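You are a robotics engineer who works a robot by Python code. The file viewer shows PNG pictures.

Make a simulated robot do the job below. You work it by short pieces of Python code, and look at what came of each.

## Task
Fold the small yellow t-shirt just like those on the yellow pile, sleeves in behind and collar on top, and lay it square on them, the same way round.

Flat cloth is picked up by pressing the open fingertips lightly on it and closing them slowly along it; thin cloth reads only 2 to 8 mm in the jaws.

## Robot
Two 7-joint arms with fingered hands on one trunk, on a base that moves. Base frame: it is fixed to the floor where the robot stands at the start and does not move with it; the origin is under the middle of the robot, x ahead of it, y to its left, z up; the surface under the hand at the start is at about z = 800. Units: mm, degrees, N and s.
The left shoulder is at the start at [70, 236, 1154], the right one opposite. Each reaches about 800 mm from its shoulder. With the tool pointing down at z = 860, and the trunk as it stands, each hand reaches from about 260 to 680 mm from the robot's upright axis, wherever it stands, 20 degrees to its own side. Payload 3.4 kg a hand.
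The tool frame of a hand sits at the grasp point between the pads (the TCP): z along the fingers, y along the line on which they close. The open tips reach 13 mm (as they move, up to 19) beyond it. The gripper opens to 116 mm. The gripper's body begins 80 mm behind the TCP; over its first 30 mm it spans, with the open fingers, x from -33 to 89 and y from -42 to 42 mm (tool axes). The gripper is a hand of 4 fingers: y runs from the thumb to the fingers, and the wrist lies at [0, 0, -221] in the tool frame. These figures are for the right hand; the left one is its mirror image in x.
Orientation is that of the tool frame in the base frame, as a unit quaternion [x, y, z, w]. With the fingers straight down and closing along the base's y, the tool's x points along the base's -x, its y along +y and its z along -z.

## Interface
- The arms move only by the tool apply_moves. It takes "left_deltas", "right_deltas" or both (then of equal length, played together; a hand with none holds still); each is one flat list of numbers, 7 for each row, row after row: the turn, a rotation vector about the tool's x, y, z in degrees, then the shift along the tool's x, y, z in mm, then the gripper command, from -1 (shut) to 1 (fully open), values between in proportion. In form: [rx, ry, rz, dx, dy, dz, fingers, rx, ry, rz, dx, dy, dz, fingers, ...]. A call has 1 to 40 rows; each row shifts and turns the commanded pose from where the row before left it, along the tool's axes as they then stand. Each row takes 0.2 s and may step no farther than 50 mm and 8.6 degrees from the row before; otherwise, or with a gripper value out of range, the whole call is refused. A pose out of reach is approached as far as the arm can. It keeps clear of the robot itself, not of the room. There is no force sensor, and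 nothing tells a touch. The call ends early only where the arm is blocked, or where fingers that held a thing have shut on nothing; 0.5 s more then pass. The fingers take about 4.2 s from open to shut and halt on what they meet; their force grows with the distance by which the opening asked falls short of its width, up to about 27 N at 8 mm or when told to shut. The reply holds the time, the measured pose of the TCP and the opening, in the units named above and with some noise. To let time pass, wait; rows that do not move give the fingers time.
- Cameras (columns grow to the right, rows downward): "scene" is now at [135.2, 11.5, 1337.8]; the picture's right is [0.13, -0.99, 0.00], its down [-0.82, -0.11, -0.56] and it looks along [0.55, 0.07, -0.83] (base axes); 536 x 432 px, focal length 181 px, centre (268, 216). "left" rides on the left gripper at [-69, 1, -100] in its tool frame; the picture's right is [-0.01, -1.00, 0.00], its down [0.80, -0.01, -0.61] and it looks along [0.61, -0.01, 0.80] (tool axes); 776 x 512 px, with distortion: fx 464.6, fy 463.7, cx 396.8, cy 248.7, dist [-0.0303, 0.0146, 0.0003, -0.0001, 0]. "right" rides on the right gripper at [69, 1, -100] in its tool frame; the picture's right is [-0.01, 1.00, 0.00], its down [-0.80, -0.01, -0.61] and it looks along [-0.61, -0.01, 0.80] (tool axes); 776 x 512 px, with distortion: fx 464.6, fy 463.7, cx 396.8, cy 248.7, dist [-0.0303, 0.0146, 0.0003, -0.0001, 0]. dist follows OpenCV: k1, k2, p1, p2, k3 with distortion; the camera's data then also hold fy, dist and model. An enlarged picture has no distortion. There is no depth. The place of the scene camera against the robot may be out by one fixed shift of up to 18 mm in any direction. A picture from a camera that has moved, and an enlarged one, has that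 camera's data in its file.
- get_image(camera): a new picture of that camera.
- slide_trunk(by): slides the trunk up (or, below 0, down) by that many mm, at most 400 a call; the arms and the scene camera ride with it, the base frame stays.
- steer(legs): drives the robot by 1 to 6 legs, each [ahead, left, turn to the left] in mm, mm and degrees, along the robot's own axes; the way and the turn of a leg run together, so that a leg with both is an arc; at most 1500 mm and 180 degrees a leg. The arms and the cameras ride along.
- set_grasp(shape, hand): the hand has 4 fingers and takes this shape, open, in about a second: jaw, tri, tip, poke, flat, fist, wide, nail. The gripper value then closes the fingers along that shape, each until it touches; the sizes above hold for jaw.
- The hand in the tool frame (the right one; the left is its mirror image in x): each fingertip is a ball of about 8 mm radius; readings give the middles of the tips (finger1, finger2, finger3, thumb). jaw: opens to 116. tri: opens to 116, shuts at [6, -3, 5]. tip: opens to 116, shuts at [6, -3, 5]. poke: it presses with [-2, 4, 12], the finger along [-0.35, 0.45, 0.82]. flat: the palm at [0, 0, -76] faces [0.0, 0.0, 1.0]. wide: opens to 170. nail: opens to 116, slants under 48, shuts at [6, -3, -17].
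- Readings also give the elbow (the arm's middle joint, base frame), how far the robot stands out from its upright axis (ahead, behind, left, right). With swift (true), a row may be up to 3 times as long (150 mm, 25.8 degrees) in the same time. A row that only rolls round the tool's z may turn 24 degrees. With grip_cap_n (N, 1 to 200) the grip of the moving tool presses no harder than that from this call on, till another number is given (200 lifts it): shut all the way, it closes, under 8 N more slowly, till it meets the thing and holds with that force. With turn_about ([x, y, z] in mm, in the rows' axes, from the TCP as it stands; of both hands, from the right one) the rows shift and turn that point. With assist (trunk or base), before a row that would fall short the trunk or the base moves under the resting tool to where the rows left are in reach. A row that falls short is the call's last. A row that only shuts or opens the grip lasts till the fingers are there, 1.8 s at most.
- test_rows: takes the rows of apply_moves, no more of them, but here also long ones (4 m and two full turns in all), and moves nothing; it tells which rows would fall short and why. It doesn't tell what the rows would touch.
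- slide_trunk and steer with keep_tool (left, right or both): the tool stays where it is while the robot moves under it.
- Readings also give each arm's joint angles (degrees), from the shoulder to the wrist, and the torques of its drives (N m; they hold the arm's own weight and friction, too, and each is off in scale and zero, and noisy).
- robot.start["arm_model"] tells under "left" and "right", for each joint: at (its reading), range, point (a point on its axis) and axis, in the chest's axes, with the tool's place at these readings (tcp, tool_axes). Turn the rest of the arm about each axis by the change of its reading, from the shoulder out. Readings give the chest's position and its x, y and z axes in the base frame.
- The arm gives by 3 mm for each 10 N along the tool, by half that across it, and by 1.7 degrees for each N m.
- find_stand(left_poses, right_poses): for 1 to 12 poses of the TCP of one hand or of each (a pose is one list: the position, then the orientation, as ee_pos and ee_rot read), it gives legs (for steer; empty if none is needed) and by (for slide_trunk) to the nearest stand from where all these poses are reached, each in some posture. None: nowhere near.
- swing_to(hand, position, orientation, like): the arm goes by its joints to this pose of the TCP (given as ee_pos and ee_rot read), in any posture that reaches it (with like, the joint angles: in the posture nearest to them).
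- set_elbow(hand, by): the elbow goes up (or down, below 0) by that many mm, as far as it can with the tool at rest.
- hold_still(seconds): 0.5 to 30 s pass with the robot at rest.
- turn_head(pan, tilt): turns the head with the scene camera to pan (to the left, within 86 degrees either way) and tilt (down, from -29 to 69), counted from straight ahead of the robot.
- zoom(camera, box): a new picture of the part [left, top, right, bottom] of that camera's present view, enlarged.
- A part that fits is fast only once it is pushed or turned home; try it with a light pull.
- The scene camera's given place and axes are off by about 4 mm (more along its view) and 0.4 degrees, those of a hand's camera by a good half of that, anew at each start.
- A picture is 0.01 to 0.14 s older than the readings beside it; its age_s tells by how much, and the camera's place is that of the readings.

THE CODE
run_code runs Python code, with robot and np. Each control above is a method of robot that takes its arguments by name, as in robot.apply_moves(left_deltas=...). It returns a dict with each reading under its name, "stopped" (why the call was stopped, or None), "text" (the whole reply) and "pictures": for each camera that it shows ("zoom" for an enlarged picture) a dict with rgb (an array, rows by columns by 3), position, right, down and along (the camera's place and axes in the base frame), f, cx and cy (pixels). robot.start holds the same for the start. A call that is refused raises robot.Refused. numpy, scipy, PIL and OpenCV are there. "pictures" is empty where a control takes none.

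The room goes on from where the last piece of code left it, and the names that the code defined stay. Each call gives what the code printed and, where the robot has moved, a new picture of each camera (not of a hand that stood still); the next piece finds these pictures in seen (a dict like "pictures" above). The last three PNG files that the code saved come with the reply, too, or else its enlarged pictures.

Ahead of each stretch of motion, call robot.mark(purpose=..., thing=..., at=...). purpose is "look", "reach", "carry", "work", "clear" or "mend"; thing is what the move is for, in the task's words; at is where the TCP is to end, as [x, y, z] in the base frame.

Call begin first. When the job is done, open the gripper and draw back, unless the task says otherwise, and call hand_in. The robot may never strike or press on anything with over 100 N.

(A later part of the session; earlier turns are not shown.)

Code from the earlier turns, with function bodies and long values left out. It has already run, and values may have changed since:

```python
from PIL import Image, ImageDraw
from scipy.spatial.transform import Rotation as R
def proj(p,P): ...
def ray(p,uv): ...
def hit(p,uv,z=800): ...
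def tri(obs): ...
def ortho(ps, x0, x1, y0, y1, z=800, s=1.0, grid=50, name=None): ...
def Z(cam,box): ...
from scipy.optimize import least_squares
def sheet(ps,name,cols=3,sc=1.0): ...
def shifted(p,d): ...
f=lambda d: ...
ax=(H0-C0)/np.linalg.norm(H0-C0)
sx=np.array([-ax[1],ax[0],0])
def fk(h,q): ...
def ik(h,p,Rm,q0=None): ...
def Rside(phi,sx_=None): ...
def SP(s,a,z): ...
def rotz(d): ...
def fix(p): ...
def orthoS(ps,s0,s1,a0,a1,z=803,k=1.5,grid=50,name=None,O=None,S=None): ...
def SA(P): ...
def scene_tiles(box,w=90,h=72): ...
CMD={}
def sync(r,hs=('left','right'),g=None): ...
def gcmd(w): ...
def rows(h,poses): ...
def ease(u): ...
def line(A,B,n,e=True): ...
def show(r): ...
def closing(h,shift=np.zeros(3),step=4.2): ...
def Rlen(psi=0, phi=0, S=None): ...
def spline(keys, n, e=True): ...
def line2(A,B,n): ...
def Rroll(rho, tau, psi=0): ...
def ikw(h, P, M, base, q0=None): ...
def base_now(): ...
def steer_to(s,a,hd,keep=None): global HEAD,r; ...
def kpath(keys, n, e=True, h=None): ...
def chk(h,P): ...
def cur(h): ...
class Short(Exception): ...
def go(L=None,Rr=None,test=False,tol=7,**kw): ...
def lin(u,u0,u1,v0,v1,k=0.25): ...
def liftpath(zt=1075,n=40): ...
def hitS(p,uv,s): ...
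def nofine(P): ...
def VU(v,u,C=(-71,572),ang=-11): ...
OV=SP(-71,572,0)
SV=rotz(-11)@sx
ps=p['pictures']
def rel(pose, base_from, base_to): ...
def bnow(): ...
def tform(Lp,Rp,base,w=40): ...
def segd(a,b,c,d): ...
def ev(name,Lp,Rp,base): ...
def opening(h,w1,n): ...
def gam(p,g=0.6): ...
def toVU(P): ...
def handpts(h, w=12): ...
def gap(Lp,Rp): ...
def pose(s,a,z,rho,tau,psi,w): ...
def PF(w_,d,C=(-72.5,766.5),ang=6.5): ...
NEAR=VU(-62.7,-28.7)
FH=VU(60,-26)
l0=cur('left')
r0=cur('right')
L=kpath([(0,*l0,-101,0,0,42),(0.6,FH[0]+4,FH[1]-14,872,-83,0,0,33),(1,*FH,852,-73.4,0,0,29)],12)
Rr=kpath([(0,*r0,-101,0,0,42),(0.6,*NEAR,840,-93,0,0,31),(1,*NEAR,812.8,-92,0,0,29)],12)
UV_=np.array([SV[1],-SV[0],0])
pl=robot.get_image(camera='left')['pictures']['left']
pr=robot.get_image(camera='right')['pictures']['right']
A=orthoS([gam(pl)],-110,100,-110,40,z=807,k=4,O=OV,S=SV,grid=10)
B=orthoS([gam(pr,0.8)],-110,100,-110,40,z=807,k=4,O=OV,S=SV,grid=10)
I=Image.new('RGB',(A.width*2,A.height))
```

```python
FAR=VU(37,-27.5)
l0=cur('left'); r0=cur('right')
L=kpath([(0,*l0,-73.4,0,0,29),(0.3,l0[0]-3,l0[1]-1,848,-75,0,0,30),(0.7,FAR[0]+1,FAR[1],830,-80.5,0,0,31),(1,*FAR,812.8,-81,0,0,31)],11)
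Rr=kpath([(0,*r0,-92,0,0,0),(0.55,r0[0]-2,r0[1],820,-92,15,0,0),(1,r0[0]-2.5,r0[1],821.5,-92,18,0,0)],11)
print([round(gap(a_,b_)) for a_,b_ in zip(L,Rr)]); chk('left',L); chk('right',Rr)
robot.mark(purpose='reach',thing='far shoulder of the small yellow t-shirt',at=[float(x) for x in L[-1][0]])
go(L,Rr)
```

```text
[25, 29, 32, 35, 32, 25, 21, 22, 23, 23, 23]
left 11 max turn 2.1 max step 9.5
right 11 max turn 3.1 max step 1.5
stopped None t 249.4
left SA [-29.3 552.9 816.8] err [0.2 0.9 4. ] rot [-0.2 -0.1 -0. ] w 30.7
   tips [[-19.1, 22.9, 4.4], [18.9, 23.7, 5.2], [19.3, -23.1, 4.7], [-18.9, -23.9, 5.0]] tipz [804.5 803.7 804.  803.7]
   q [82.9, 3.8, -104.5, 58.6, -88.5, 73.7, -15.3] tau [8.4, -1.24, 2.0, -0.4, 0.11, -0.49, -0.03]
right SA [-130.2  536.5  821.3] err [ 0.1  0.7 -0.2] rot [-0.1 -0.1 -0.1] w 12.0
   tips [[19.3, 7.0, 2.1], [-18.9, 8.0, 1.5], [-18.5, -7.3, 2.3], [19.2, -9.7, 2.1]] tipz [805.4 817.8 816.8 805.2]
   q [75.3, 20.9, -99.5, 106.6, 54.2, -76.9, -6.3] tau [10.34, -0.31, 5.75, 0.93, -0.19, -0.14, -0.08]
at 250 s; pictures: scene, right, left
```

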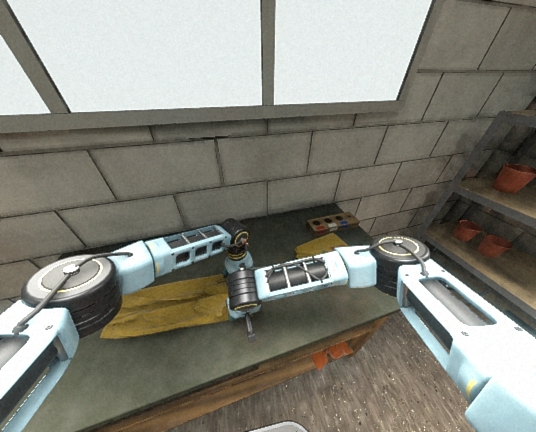

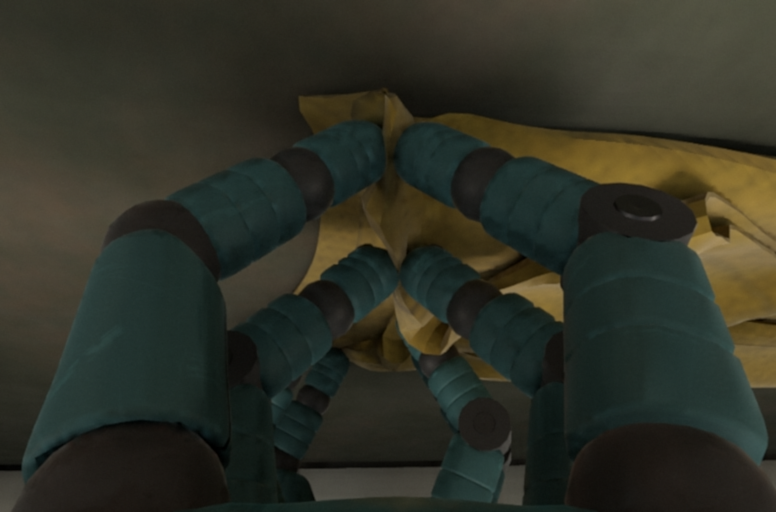

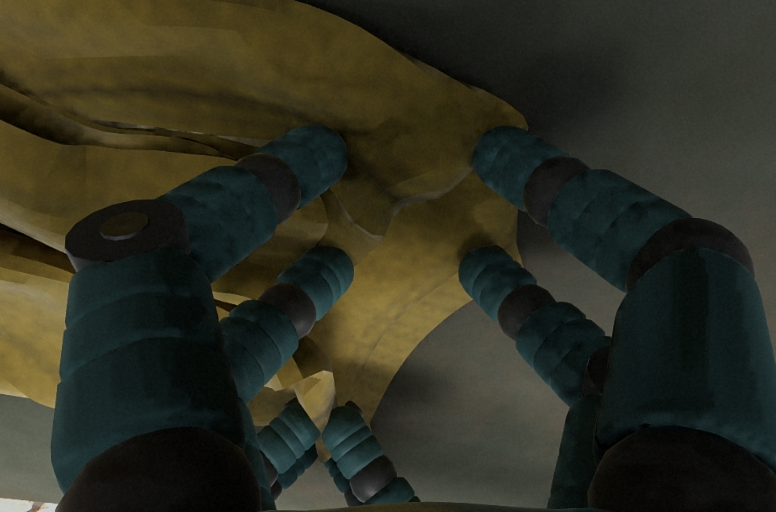

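```python
go(closing('left',shift=CMD['left'][1]@np.array([0,-5,0])),None)
```

```text
stopped None t 253.1
left SA [-28.4 556.1 813.9] err [ 0.3 -0.9  1.1] rot [0.  0.  0.1] w 12.5
   tips [[-19.3, 7.2, 1.8], [18.6, 5.2, 0.9], [19.2, -5.0, 0.3], [-18.4, -9.7, 1.2]] tipz [804.1 805.  805.6 804.7]
   q [82.5, 3.0, -104.4, 57.3, -88.5, 73.5, -15.8] tau [10.35, -2.58, 3.66, 0.36, 0.4, -0.87, 0.03]
right SA [-129.8  536.4  821.3] err [ 0.6  0.7 -0.2] rot [-0.1 -0.1 -0.1] w 12.0
   tips [[19.3, 7.0, 2.1], [-18.9, 8.0, 1.5], [-18.5, -7.3, 2.3], [19.2, -9.7, 2.1]] tipz [805.4 817.8 816.8 805.2]
   q [75.4, 20.9, -99.5, 106.7, 54.2, -76.9, -6.3] tau [10.4, -1.19, 5.83, 1.5, -0.18, -0.1, -0.05]
at 253 s; pictures: scene, left
```

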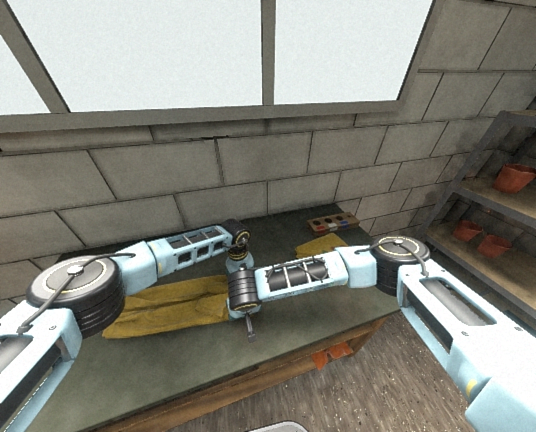

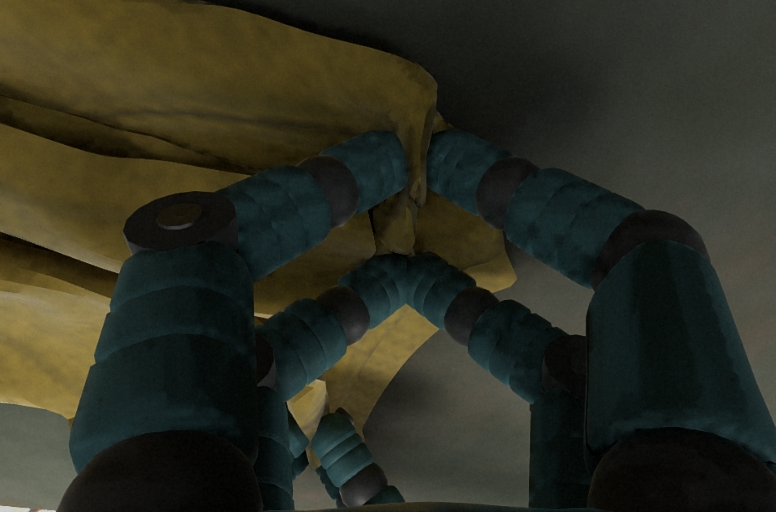

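```python
sc=fix(robot.get_image(camera='scene')['pictures']['scene'])
z1=fix(Z('scene',[330,90,536,256])); z2=fix(Z('scene',[330,230,536,396]))
sheet([z1,z2],'z.png',2)
for nm,uv in (('table back right',(338,203)),('table front right',(394,311))):
    print(nm,SA(hit(sc,uv,800)))
```

```text
table back right [ 270.7 1188.1  800. ]
table front right [-290.7  971.7  800. ]
at 256 s; pictures: z.png
```

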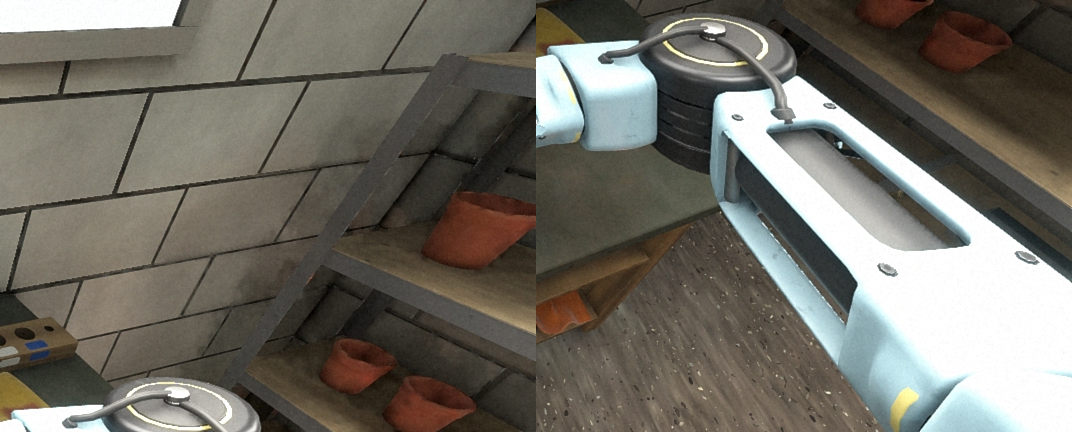

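```python
old=fix(ps['scene'])
I=Image.new('RGB',(1200,750)); I.paste(Image.fromarray(old['rgb'][150:300,416:536]).resize((600,750),Image.LANCZOS),(0,0)); I.paste(Image.fromarray(sc['rgb'][150:300,390:510]).resize((600,750),Image.LANCZOS),(600,0)); I.save('z.png')
for s_ in (100,200,260):
    print(s_,[np.round(SA(hitS(z1,uv,s_))) for uv in ((445,55),(325,250),(235,380))])
```

```text
100 [array([   98., -1568.,  1254.]), array([  119., -1627.,   871.]), array([  124., -1642.,   463.])]
200 [array([  277., -1776.,  1229.]), array([  302., -1846.,   769.]), array([  308., -1864.,   280.])]
260 [array([  385., -1901.,  1213.]), array([  412., -1978.,   708.]), array([  419., -1998.,   170.])]
at 256 s; pictures: z.png
```

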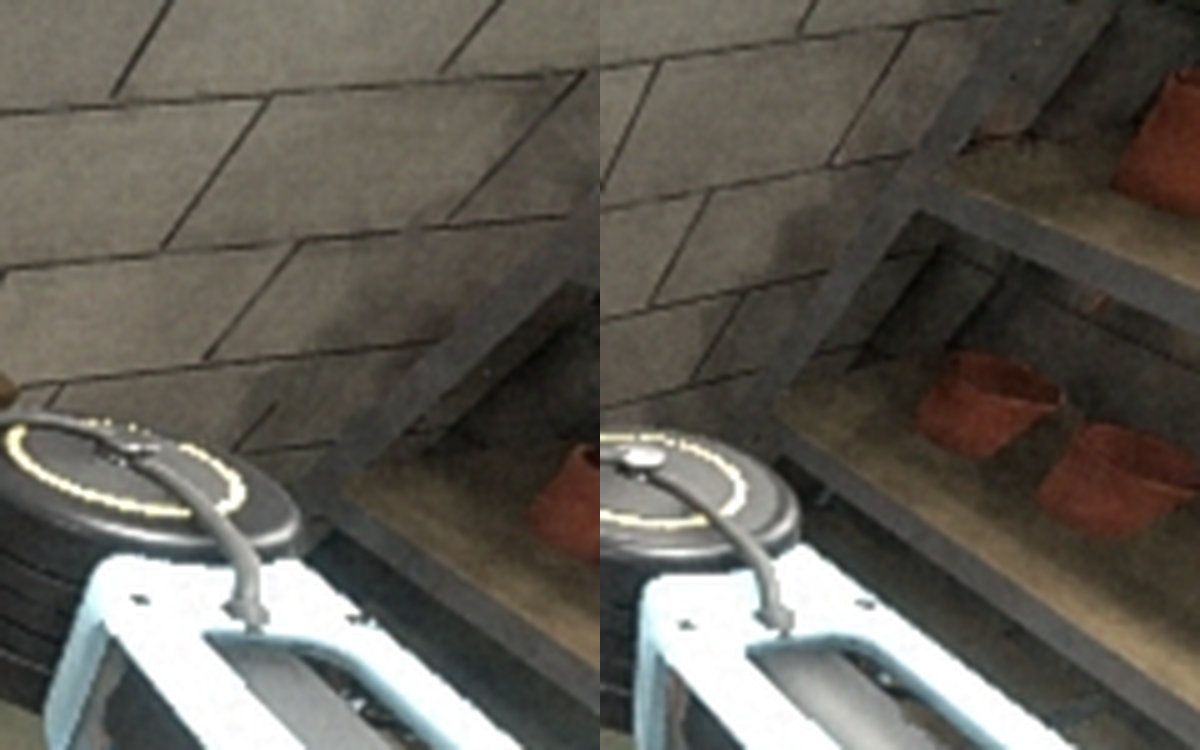

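```python
o=tri([(old,np.array([484.4,247.4])),(sc,np.array([425.6,232.]))]); print(SA(o[0]),o[1])
for s_ in (100,200): print(s_,[np.round(hitS(z1,uv,s_)) for uv in ((445,55),(325,250),(235,380))])
zc=SA(o[0])[2]
print('shelf front edge',[np.round(SA(hit(sc,uv,zc))) for uv in ((425.6,232),(470,268),(510,297))])
# trailing model: a point Lc behind the hands follows like a trailer
def trail(path,Lc,h0,ang0):
    H=np.array(h0,float); d=np.array([np.sin(np.radians(ang0)),np.cos(np.radians(ang0))]); C=H-Lc*d
    for Q in path:
        Q=np.array(Q,float); H0=H.copy()
        for t in np.linspace(0,1,100):
            H=H0+(Q-H0)*t; d=(H-C)/np.linalg.norm(H-C); C=H-Lc*d
    return np.degrees(np.arctan2(d[0],d[1])),H-350*d
H0=VU(-7.5,-26); He=PF(4.5,375); print('start',H0,'end',He,'hem aim',PF(4.5,25))
for mid in ((-75,760),(-100,700),(-115,700),(-100,800)):
    print(mid,[ (round(a_,1),np.round(b_)) for a_,b_ in (trail([mid,He],Lc,H0,-11) for Lc in (220,280,340))])
```

```text
[ 133.3 1986.2  438.8] [array([0.2, 0.4]), array([-0.2, -0.3])]
100 [array([ 100., 1791., 1254.]), array([ 100., 1853.,  871.]), array([ 100., 1868.,  463.])]
200 [array([ 200., 2046., 1229.]), array([ 200., 2120.,  769.]), array([ 200., 2140.,  280.])]
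shelf front edge [array([ 130., 1984.,  439.]), array([-192., 1921.,  439.]), array([-384., 1906.,  439.])]
start (np.float64(-73.40116999606731), np.float64(545.0466257650367)) end (np.float64(-25.57772148649034), np.float64(1138.5800314167648)) hem aim (np.float64(-65.19884630525769), np.float64(790.8298819299591))
(-75, 760) [(np.float64(5.3), array([-58., 790.])), (np.float64(4.1), array([-51., 789.])), (np.float64(3.0), array([-44., 789.]))]
(-100, 700) [(np.float64(6.9), array([-68., 791.])), (np.float64(5.4), array([-59., 790.])), (np.float64(4.1), array([-50., 789.]))]
(-115, 700) [(np.float64(8.2), array([-75., 792.])), (np.float64(6.5), array([-65., 791.])), (np.float64(4.9), array([-56., 790.]))]
(-100, 800) [(np.float64(8.2), array([-75., 792.])), (np.float64(6.4), array([-64., 791.])), (np.float64(4.8), array([-55., 790.]))]
at 256 s; pictures: none, as the robot has not moved
```

```python
print(toVU(CMD['left'][0]),toVU(CMD['right'][0]))
def form(s,a,z,th,psi,df=10,dn=5,sp=4,tn=18,tf=0,du=0,dz=4):
    t=np.radians(th); wv=np.array([np.cos(t),-np.sin(t)]); dv=np.array([np.sin(t),np.cos(t)]); c=np.array([s,a])
    F=c+wv*(44.5+sp)+dv*(1+du); N=c+wv*(-57.5-sp)+dv*(-1-du)
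    return (F[0],F[1],z-dz,-90+th+df,tf,psi),(N[0],N[1],z+dz,-90+th+dn,tn,psi)
def fpath(keys,n,w=0,e=True):
    # keys: (u, form-tuple[, w])
    KL=[(k[0],*k[1][0],k[2] if len(k)>2 else w) for k in keys]; KR=[(k[0],*k[1][1],k[2] if len(k)>2 else w) for k in keys]
    return kpath(KL,n,e),kpath(KR,n,e)
def angs(M):
    f=lambda x: R.from_matrix(Rroll(*x)@M.T).as_rotvec()
    return least_squares(f,[-90,0,0]).x
def now2(): return tuple((*cur(h),*angs(CMD[h][1])) for h in ('left','right'))
print(np.round(now2(),1)); print(np.round(form(*VU(-7.5,-24),817,-11,0,20,9,0),1))
ev('lift',*form(-78,660,985,-3,-30),(-555,461,-10,1164))
ev('lift',*form(-78,620,985,-3,-30),(-555,461,-10,1164))
for b in (800,850,900):
    ev('end',*form(-26,1139,985,6.5,-30),(-572,b,-10,1164))
    ev('mid',*form(-45,960,1000,6.5,-30),(-572,b,-10,1164))
for b in (560,600,640,680):
    ev('fin',*form(-68,780,860,6.5,-35),(-565,b,-10,1164))
```

```text
[ 38.7 -22.8 812.8] [-65.2 -24.2 821.5]
[[ -28.7  557.   812.8  -81.     0.     0. ]
 [-130.3  535.8  821.5  -92.    18.    -0. ]]
[[ -30.3  556.5  813.   -81.     0.     0. ]
 [-130.   535.1  821.   -92.    18.     0. ]]
lift [-555  461  -10 1164] l e  0 q2 7 q4 64 q6 64 m30@2 | r e  0 q2 26 q4 116 q6 -110 m5@6 fore gap 156 Lfore-Rhand 156 y [-108. -120.]
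lift [-555  461  -10 1164] l e  0 q2 16 q4 74 q6 64 m39@2 | r e  0 q2 18 q4 111 q6 -111 m4@6 fore gap 157 Lfore-Rhand 157 y [-69. -80.]
end [-572  800  -10 1164] l e 66 q2 -21 q4 21 q6 60 m2@2 | r e  0 q2 46 q4 107 q6 -97 m18@6 fore gap 140 Lfore-Rhand 140 y [-226. -256.]
mid [-572  800  -10 1164] l e  0 q2 10 q4 56 q6 69 m33@2 | r e  0 q2 17 q4 101 q6 -107 m8@6 fore gap 148 Lfore-Rhand 148 y [-53. -83.]
end [-572  850  -10 1164] l e 37 q2 -21 q4 15 q6 65 m2@2 | r e  0 q2 38 q4 106 q6 -100 m15@6 fore gap 128 Lfore-Rhand 128 y [-177. -206.]
mid [-572  850  -10 1164] l e  0 q2 21 q4 67 q6 69 m44@2 | r e  0 q2 7 q4 93 q6 -108 m7@6 fore gap 148 Lfore-Rhand 148 y [ -4. -33.]
end [-572  900  -10 1164] l e 11 q2 -19 q4 11 q6 71 m4@2 | r e  0 q2 29 q4 104 q6 -102 m13@6 fore gap 116 Lfore-Rhand 116 y [-128. -157.]
mid [-572  900  -10 1164] l e  0 q2 30 q4 75 q6 69 m46@6 | r e  0 q2 -3 q4 84 q6 -108 m7@6 fore gap 145 Lfore-Rhand 145 y [45. 16.]
fin [-565  560  -10 1164] l e  0 q2 1 q4 49 q6 52 m24@2 | r e  0 q2 24 q4 107 q6 -100 m15@6 fore gap 154 Lfore-Rhand 154 y [-118. -147.]
fin [-565  600  -10 1164] l e  0 q2 11 q4 61 q6 51 m34@2 | r e  0 q2 16 q4 103 q6 -101 m14@6 fore gap 157 Lfore-Rhand 157 y [ -78. -107.]
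fin [-565  640  -10 1164] l e  0 q2 19 q4 69 q6 51 m42@2 | r e  0 q2 8 q4 97 q6 -103 m12@6 fore gap 157 Lfore-Rhand 157 y [-39. -68.]
fin [-565  680  -10 1164] l e  0 q2 27 q4 76 q6 51 m50@2 | r e  0 q2 0 q4 91 q6 -103 m12@6 fore gap 155 Lfore-Rhand 155 y [  1. -29.]
at 256 s; pictures: none, as the robot has not moved
```

```python
L,Rr=fpath([(0,now2()),(0.3,form(-74,549,862,-10,-3,18,8,1,tn=19,tf=1)),(1,form(-78,562,1000,-4,-20,10,5,4,tn=20,tf=4))],20)
print([round(gap(a_,b_)) for a_,b_ in zip(L,Rr)]); chk('left',L); chk('right',Rr)
robot.mark(purpose='carry',thing='small yellow t-shirt, by its shoulders, to the yellow pile',at=[float(x) for x in L[-1][0]])
go(L,Rr)
z1=Z('scene',[90,200,330,360]); sheet([z1],'z.png',1)
```

```text
[26, 26, 26, 26, 25, 25, 25, 25, 24, 24, 24, 24, 24, 24, 24, 24, 24, 24, 24, 24]
left 20 max turn 1.6 max step 12.3
right 20 max turn 1.7 max step 12.4
stopped None t 261.9
left SA [-29.7 566.6 995.9] err [-0.   0.3 -0.1] rot [0.1 0.2 0.1] w 11.7
   tips [[-19.1, 6.0, 1.0], [18.6, 5.2, 0.9], [19.2, -5.0, 0.3], [-18.4, -9.7, 1.2]] tipz [985.4 984.7 988.9 990.7]
   q [96.2, 22.5, -91.1, 83.7, -81.8, 71.5, -12.3] tau [11.72, -0.34, 5.39, -0.52, 0.11, -0.54, 0.01]
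right SA [-139.1  558.2 1003.9] err [ 0.2  1.5 -0.1] rot [-0.  -0.1  0.1] w 11.8
   tips [[19.2, 6.0, 1.2], [-18.9, 8.0, 1.5], [-18.4, -8.1, 2.2], [19.2, -9.7, 2.1]] tipz [ 986.7  997.8 1002.6  991.3]
   q [103.0, 12.8, -94.3, 109.5, 79.3, -102.1, -10.2] tau [10.73, 0.88, 5.9, -0.72, -0.2, -0.5, -0.01]
at 262 s; pictures: scene, right, left, z.png
```

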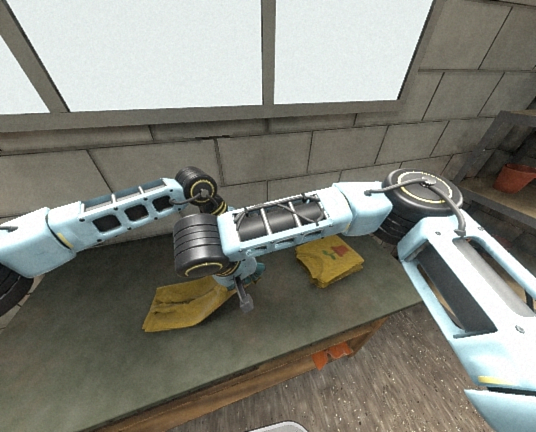

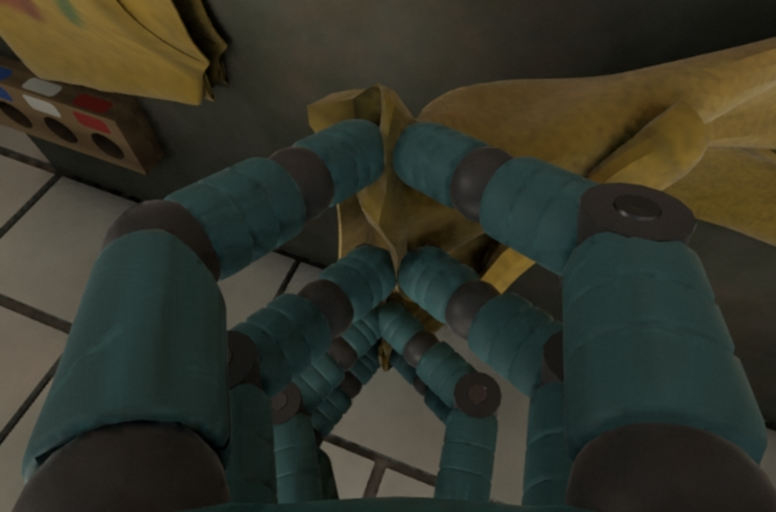

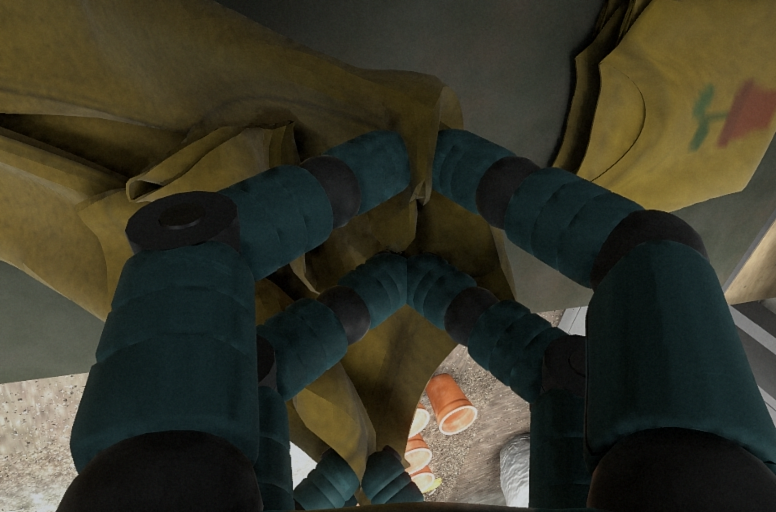

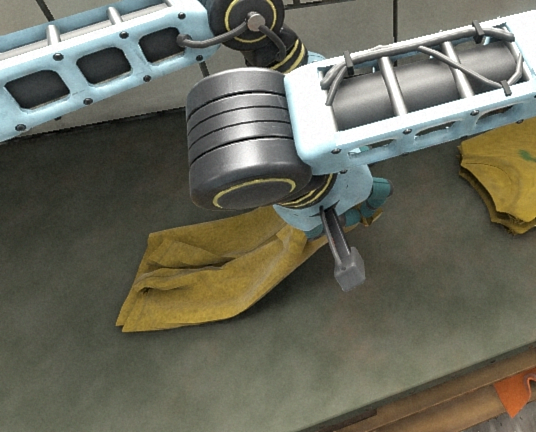

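```python
pl=robot.get_image(camera='left')['pictures']['left']; pr=robot.get_image(camera='right')['pictures']['right']
zp=fix(Z('scene',[285,222,375,294])); PILEPIC=zp
OP=SP(-72.5,766.5,0); t_=np.radians(6.5); SPv=sx*np.cos(t_)-ax*np.sin(t_)
A=orthoS([zp],-130,150,-50,270,z=835,k=2.4,O=OP,S=SPv,grid=25); B=orthoS([gam(pl)],-130,150,-50,270,z=835,k=2.4,O=OP,S=SPv,grid=25); C=orthoS([gam(pr,.8)],-130,150,-50,270,z=835,k=2.4,O=OP,S=SPv,grid=25)
I=Image.new('RGB',(A.width*2,A.height*2)); I.paste(A,(0,0)); I.paste(B,(A.width,0)); I.paste(C,(0,A.height)); I.paste(Image.fromarray(zp['rgb']).resize((A.width,int(A.width*432/536))),(A.width,A.height)); I.save('o2.png')
T=scene_tiles([130,255,270,345]); orthoS(T,-200,100,150,600,z=806,k=2,name='o1.png')
```

```text
at 262 s; pictures: o2.png, o1.png
```

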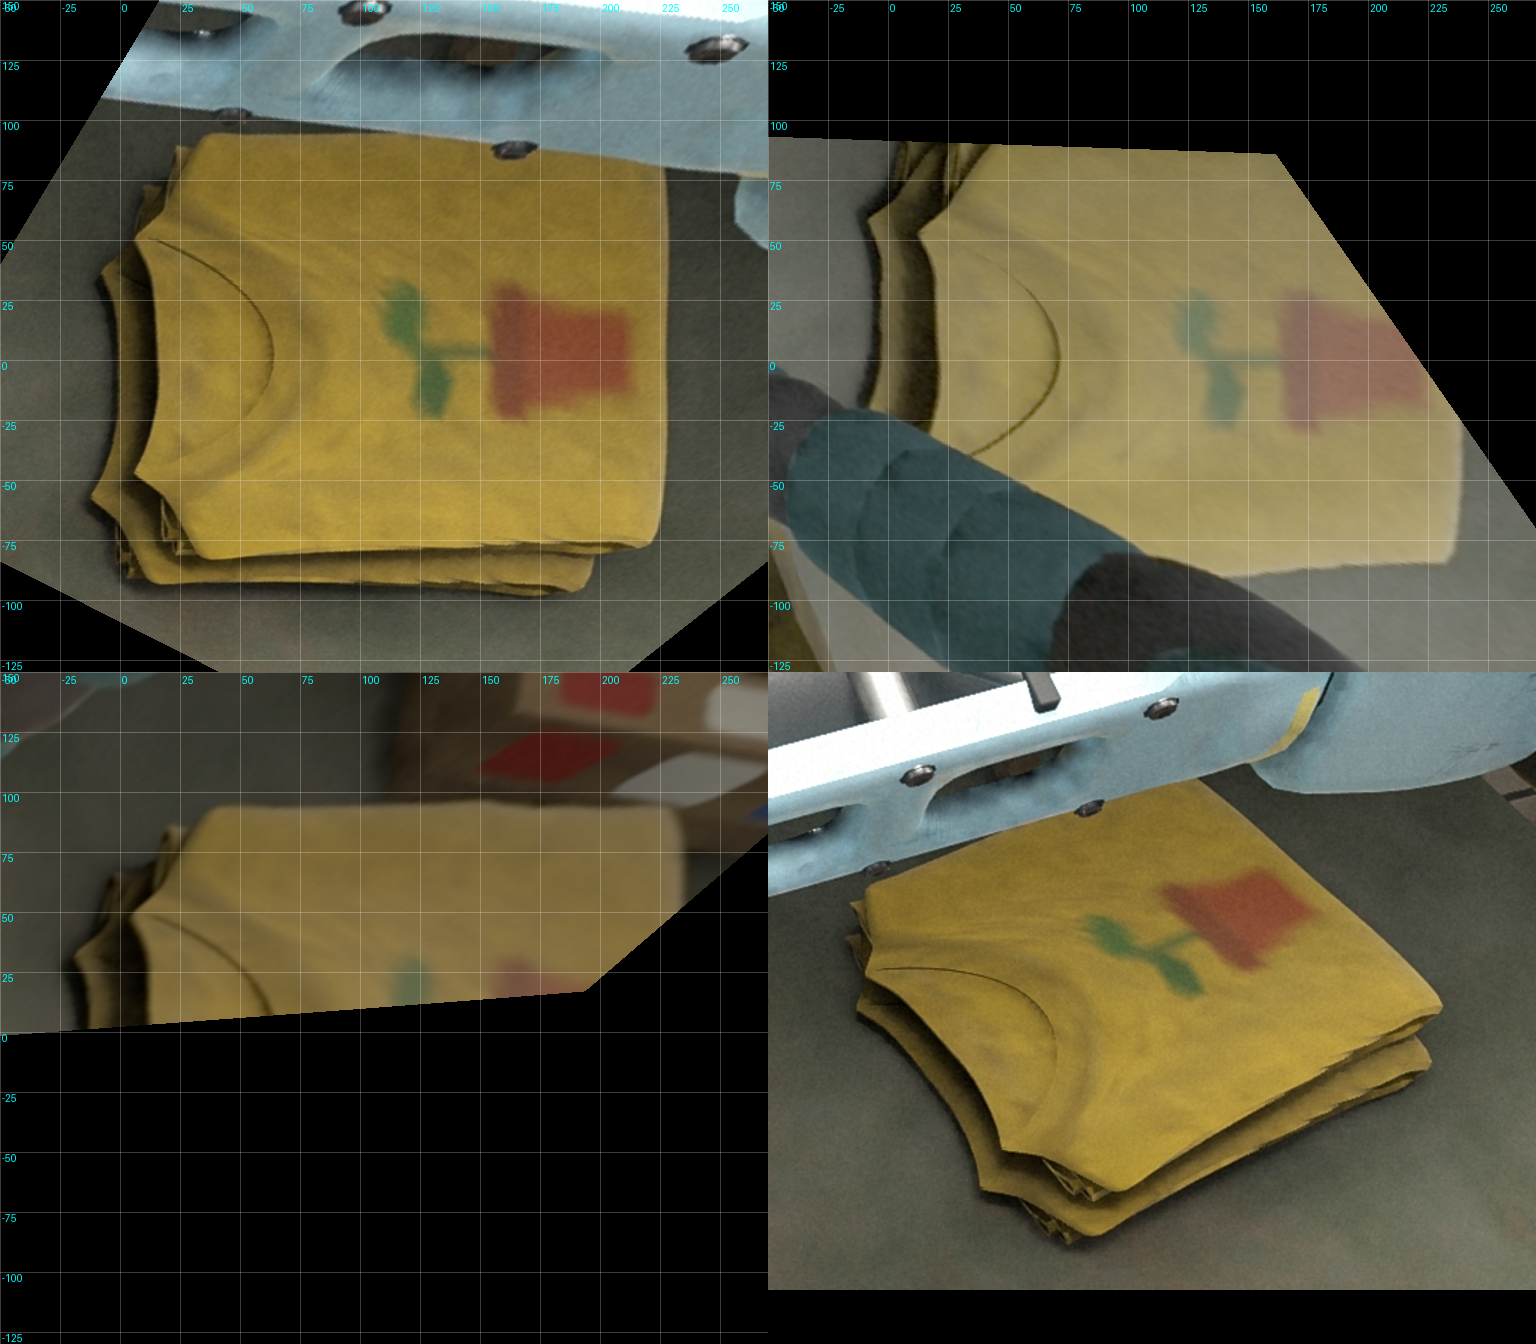

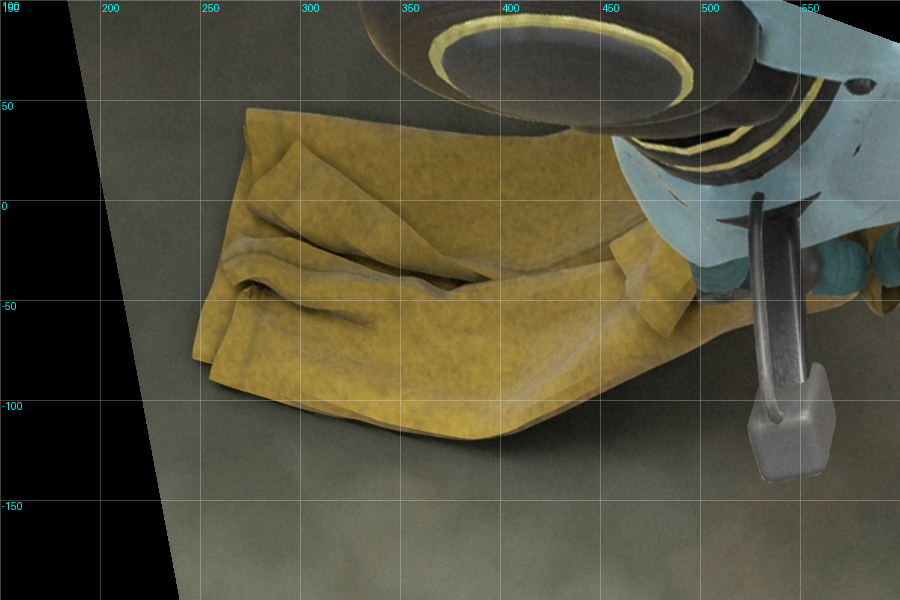

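```python
robot.mark(purpose='carry',thing='small yellow t-shirt, hem half onto the yellow pile',at=[float(x) for x in SP(-37,1025,996)])
steer_to(-563,920,-10)
T=scene_tiles([130,235,290,345]); orthoS(T,-150,160,-150,330,z=835,k=2.4,O=OP,S=SPv,grid=25,name='o1.png')
```

```text
base [-563.2  920.6    0. ] -10.070839572071215
stopped None t 264.8
left SA [ -37.6 1024.2  995.9] err [ -7.9 457.9  -0.1] rot [ 0.2  0.2 -0.1] w 11.7
   tips [[-19.1, 6.0, 1.0], [18.6, 5.2, 0.9], [19.2, -5.0, 0.3], [-18.4, -9.7, 1.2]] tipz [985.4 984.8 988.9 990.6]
   q [96.2, 22.5, -91.1, 83.7, -81.8, 71.6, -12.3] tau [11.49, -1.07, 5.58, -0.37, 0.14, -0.6, 0.01]
right SA [-147.2 1016.1 1004.1] err [ -7.9 459.4   0.1] rot [ 0.1 -0.1  0. ] w 11.8
   tips [[19.2, 6.0, 1.2], [-18.9, 8.0, 1.5], [-18.4, -8.1, 2.2], [19.2, -9.7, 2.1]] tipz [ 986.9  998.  1002.8  991.5]
   q [103.0, 12.8, -94.3, 109.6, 79.3, -102.1, -10.2] tau [10.17, 0.51, 5.6, -1.15, -0.25, -0.49, -0.05]
at 265 s; pictures: scene, right, left, o1.png
```

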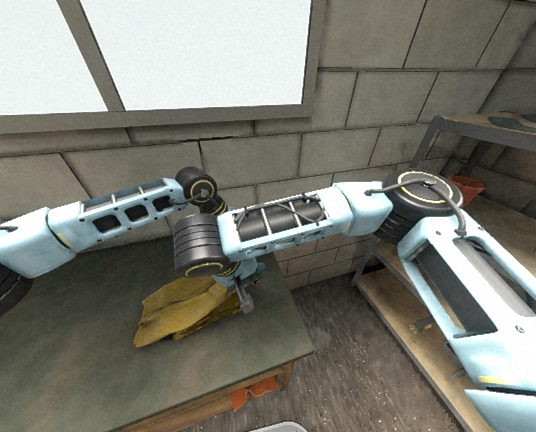

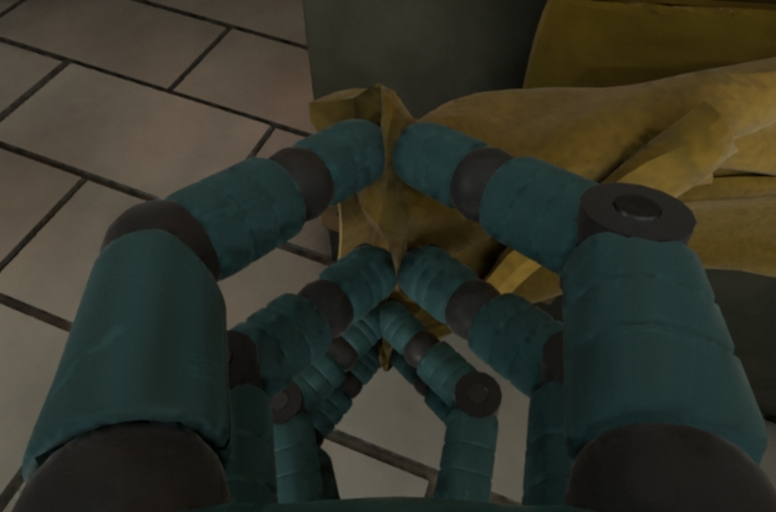

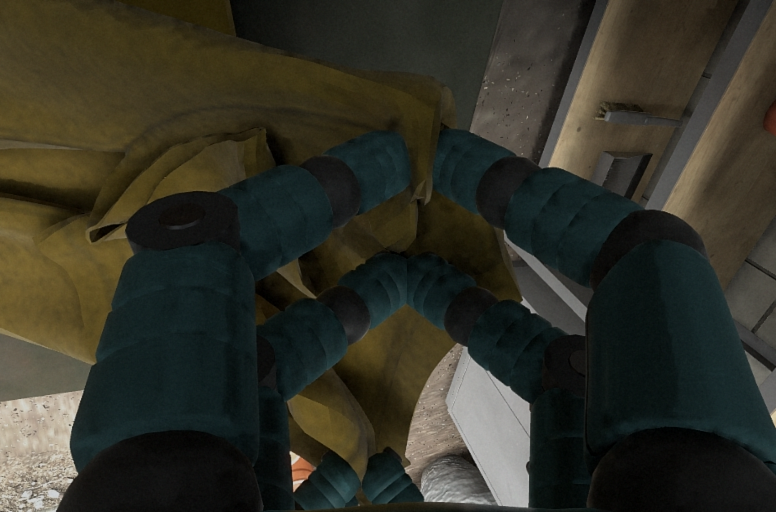

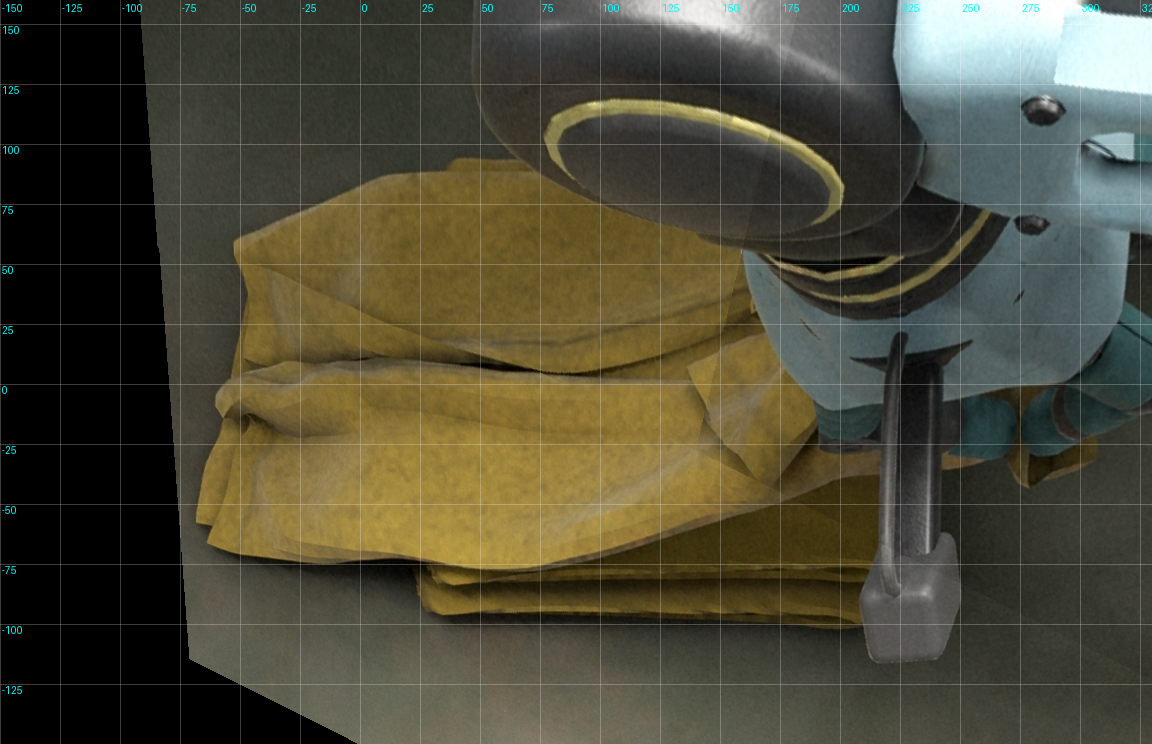

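```python
def toPF(P):
    d=np.array(P)-OP; A_=np.array([SPv[1],-SPv[0],0]); return np.round([d@SPv,d@A_,P[2]],1)
print(toPF(CMD['left'][0]),toPF(CMD['right'][0]))
bb=bnow(); ev('end',*form(*PF(4,348),1000,6.5,-24,5,3,4,tn=20,tf=5),(*bb,1164))
L,Rr=fpath([(0,now2()),(0.5,form(*PF(-10,296),1000,3,-22,7,4,4,tn=20,tf=4.5)),(1,form(*PF(4,348),1000,6.5,-24,5,3,4,tn=20,tf=5))],14)
print([round(gap(a_,b_)) for a_,b_ in zip(L,Rr)]); chk('left',L); chk('right',Rr)
robot.mark(purpose='carry',thing='small yellow t-shirt, hem half square on the yellow pile',at=[float(x) for x in L[-1][0]])
go(L,Rr)
T=scene_tiles([140,235,300,345]); orthoS(T,-150,160,-100,380,z=842,k=2.4,O=OP,S=SPv,grid=25,name='o1.png')
```

```text
[  5.5 260.  995.9] [-102.4  239.6 1004.1]
end [-563.  921.  -10. 1164.] l e  0 q2 -1 q4 46 q6 70 m22@2 | r e  0 q2 27 q4 106 q6 -102 m13@6 fore gap 139 Lfore-Rhand 139 y [ -82. -111.]
[24, 23, 23, 23, 23, 23, 22, 22, 22, 22, 21, 21, 21, 21]
left 14 max turn 0.8 max step 9.1
right 14 max turn 1.2 max step 10.6
stopped None t 269.1
left SA [  19.2 1110.1  995.9] err [ 0.   2.8 -0.1] rot [ 0.1 -0.  -0. ] w 11.5
   tips [[-19.1, 6.0, 1.0], [18.6, 5.2, 0.9], [19.2, -5.0, 0.3], [-18.4, -9.7, 1.2]] tipz [984.4 985.  989.8 990.8]
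   q [93.4, 0.4, -88.7, 48.4, -79.9, 70.1, -20.4] tau [13.26, 0.03, 3.95, 0.0, 0.2, -0.59, 0.03]
right SA [ -90.5 1119.3 1004.1] err [-0.1  1.5  0.1] rot [ 0.  -0.2  0.2] w 11.8
   tips [[19.2, 6.0, 1.2], [-18.9, 8.0, 1.5], [-18.4, -8.1, 2.2], [19.2, -9.7, 2.1]] tipz [ 987.6  995.8 1002.4  994. ]
   q [103.9, 26.5, -98.8, 107.3, 73.3, -98.2, -35.1] tau [11.32, -0.5, 6.04, -1.29, -0.31, -0.42, -0.07]
at 269 s; pictures: scene, right, left, o1.png
```

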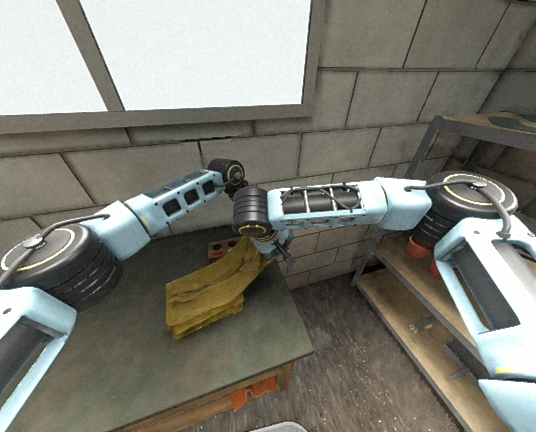

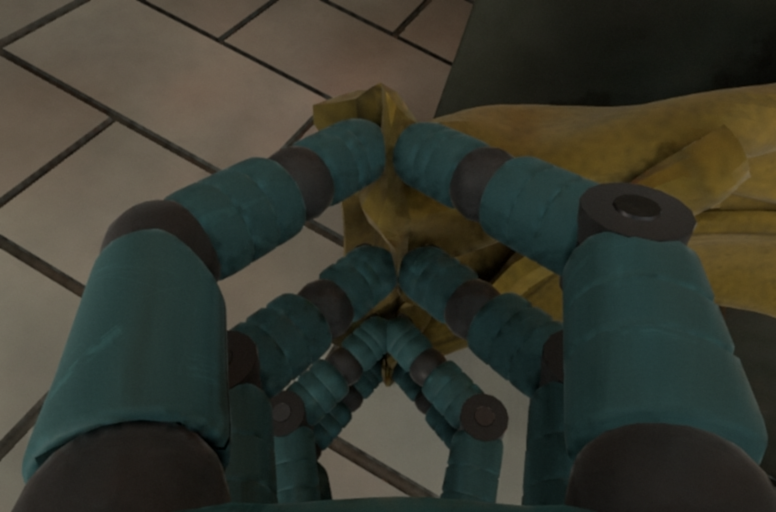

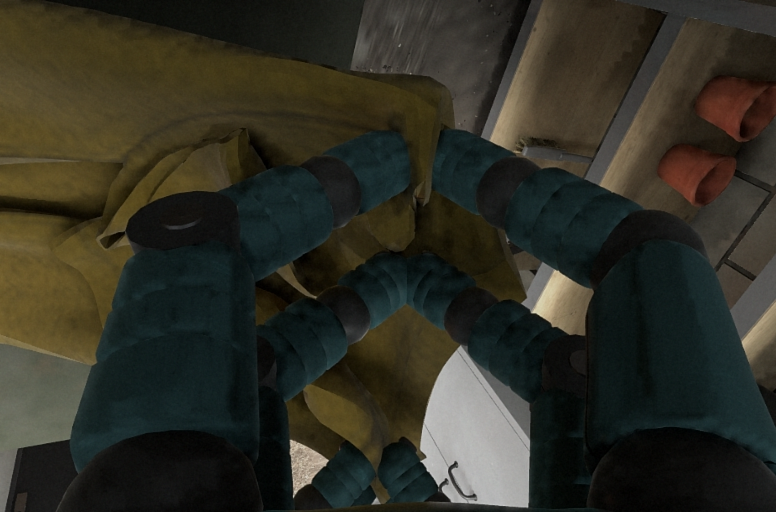

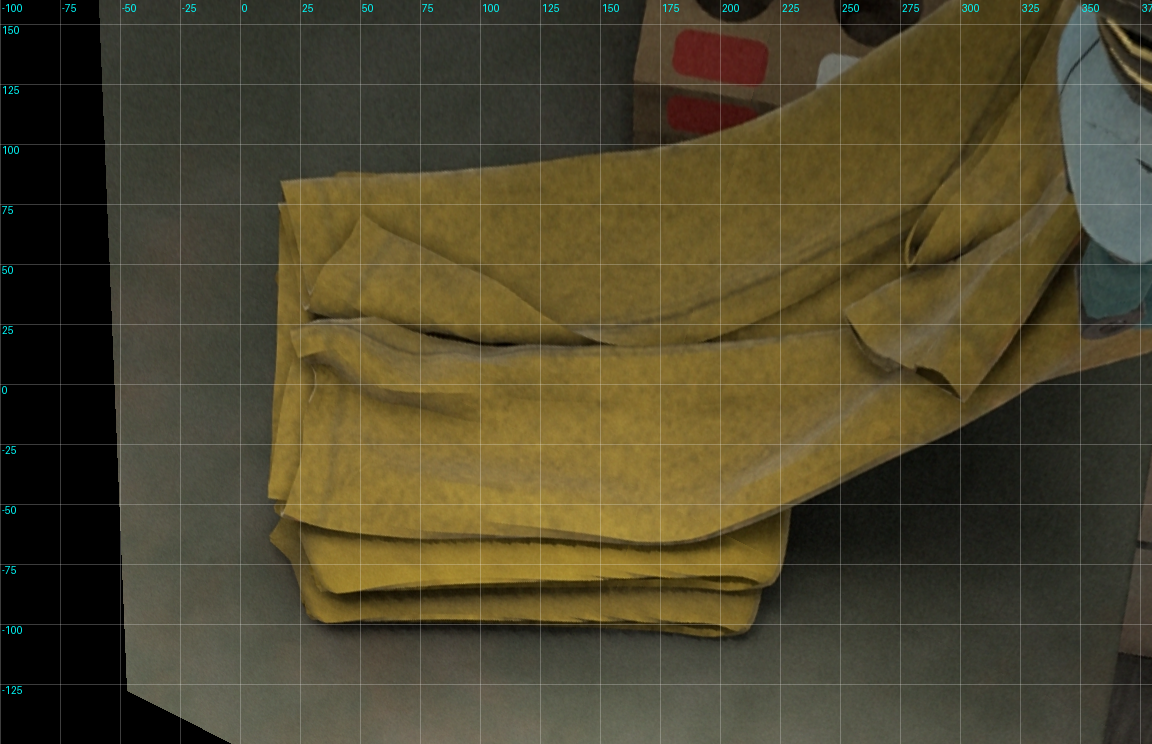

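```python
def tform2(F,base):
    PL,ML=rel(F[0],base,bnow()); PR,MR=rel(F[1],base,bnow())
    t=robot.test_rows(left_deltas=rows('left',[(PL,ML,0)]),right_deltas=rows('right',[(PR,MR,0)])); return t['text'].split('left fingertips')[0]
for b in (700,680,660):
    for d,psi in ((20,-30),(-15,-35),(-40,-35)):
        print(b,d,psi,tform2(form(*PF(4,d),868,6.5,psi,-5,-3,4,tn=20,tf=5),(-590,b,-10))[:300])
z1=Z('scene',[150,215,300,345]); sheet([z1],'z.png',1)
```

```text
700 20 -30 every row is in reach

700 -15 -35 every row is in reach

700 -40 -35 every row is in reach

680 20 -30 every row is in reach

680 -15 -35 every row is in reach

680 -40 -35 every row is in reach

660 20 -30 every row is in reach

660 -15 -35 every row is in reach

660 -40 -35 every row is in reach
at 269 s; pictures: scene, z.png
```

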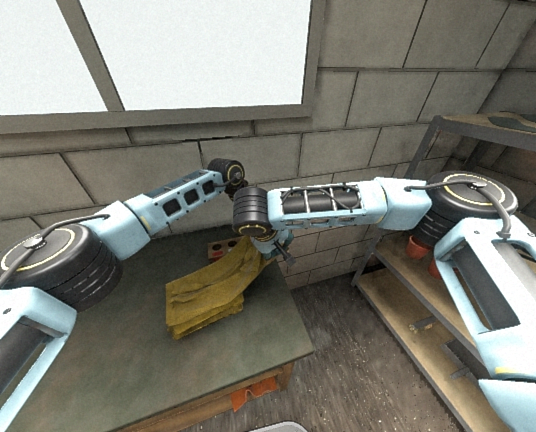

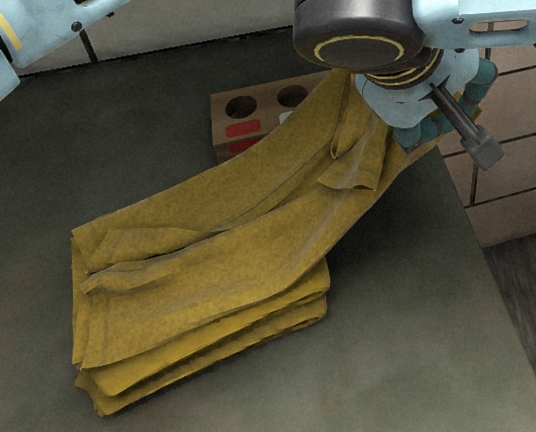

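```python
L,Rr=fpath([(0,now2()),(0.45,form(*PF(4,344),1015,6.5,-25,3,2,4,tn=20,tf=5)),(1,form(*PF(4,320),1031,6.5,-27,0,0,4,tn=20,tf=5))],7)
print([round(gap(a_,b_)) for a_,b_ in zip(L,Rr)])
robot.mark(purpose='work',thing='small yellow t-shirt, collar half folded back over the hem half',at=[float(x) for x in SP(*PF(52,128),1027)])
go(L,Rr)
bb=bnow(); steer_to(bb[0]-192*np.sin(t_),bb[1]-192*np.cos(t_),bb[2])
print(toPF(CMD['left'][0]),toPF(CMD['right'][0]))
z1=Z('scene',[190,200,340,335]); sheet([z1],'z.png',1)
```

```text
[21, 21, 20, 20, 20, 20, 20]
stopped None t 271.0
left SA [  15.5 1082.1 1026.7] err [-0.5  2.6 -0.3] rot [-0.3  0.1 -0.1] w 11.5
   tips [[-19.1, 6.0, 1.0], [18.6, 5.2, 0.9], [19.2, -5.0, 0.3], [-18.4, -9.7, 1.2]] tipz [1015.5 1015.1 1020.3 1022.5]
   q [95.2, 9.6, -86.5, 59.9, -79.1, 70.5, -22.6] tau [13.33, -0.64, 4.86, -0.26, 0.28, -0.55, -0.01]
right SA [ -93.5 1091.6 1035.1] err [0.1 1.7 0.1] rot [-0.1 -0.3 -0.2] w 11.8
   tips [[19.2, 6.0, 1.2], [-18.9, 8.0, 1.5], [-18.4, -8.1, 2.2], [19.2, -9.7, 2.1]] tipz [1018.3 1026.8 1033.9 1025.2]
   q [107.0, 19.7, -97.1, 103.4, 76.9, -103.0, -31.7] tau [11.27, -0.17, 5.76, -1.31, -0.36, -0.41, -0.07]
base [-586.5  731.5    0. ] -10.170839572071216
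stopped None t 273.3
left SA [  -6.4  894.  1027. ] err [ -22.4 -185.5    0. ] rot [-0.2 -0.1  0.1] w 11.5
   tips [[-19.1, 6.0, 1.0], [18.6, 5.2, 0.9], [19.2, -5.0, 0.3], [-18.4, -9.7, 1.2]] tipz [1015.9 1015.3 1020.5 1022.9]
   q [95.1, 9.8, -86.5, 60.2, -79.2, 70.2, -22.6] tau [13.01, -0.35, 4.68, 0.08, 0.21, -0.58, 0.03]
right SA [-115.6  903.1 1034.6] err [ -22.1 -186.9   -0.4] rot [-0.  -0.   0.2] w 11.8
   tips [[19.2, 6.0, 1.2], [-18.9, 8.0, 1.5], [-18.4, -8.1, 2.2], [19.4, -10.8, 2.6]] tipz [1017.8 1026.3 1033.3 1024.7]
   q [106.9, 19.5, -97.0, 103.1, 77.0, -103.2, -31.3] tau [10.98, 0.5, 5.83, -0.87, -0.32, -0.42, -0.04]
[  51.2  134.2 1027. ] [ -58.3  130.8 1034.6]
at 274 s; pictures: scene, right, left, z.png
```

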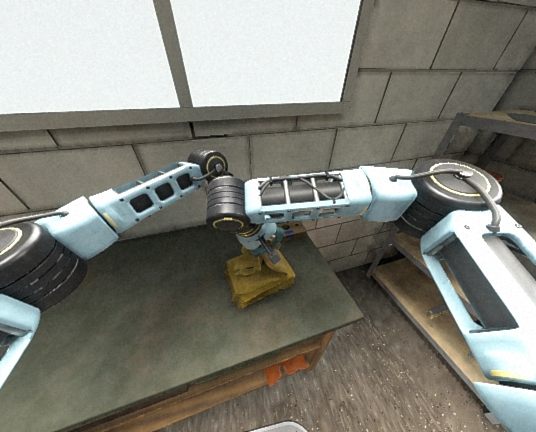

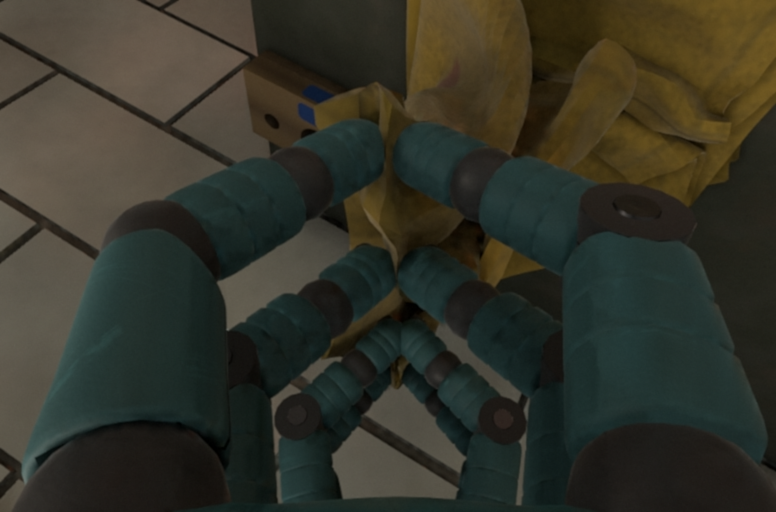

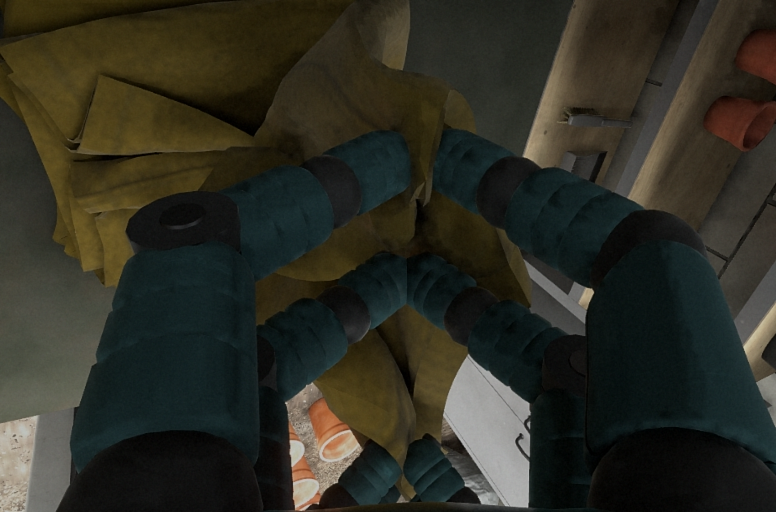

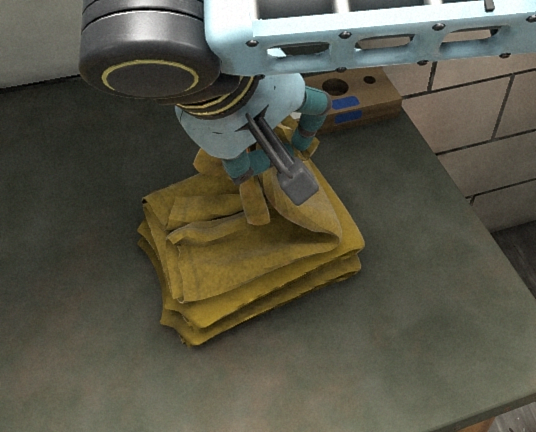

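```python
z1=fix(Z('scene',[220,232,305,312])); pl=robot.get_image(camera='left')['pictures']['left']; pr=robot.get_image(camera='right')['pictures']['right']
zr=Z('right',[380,0,776,262]); zl=Z('left',[0,0,480,317])
I=Image.fromarray(z1['rgb']); I.resize((I.width*2,I.height*2),Image.LANCZOS).save('z.png')
sheet([gam(zl),gam(zr,0.8)],'h.png',2)
```

```text
at 275 s; pictures: z.png, h.png
```

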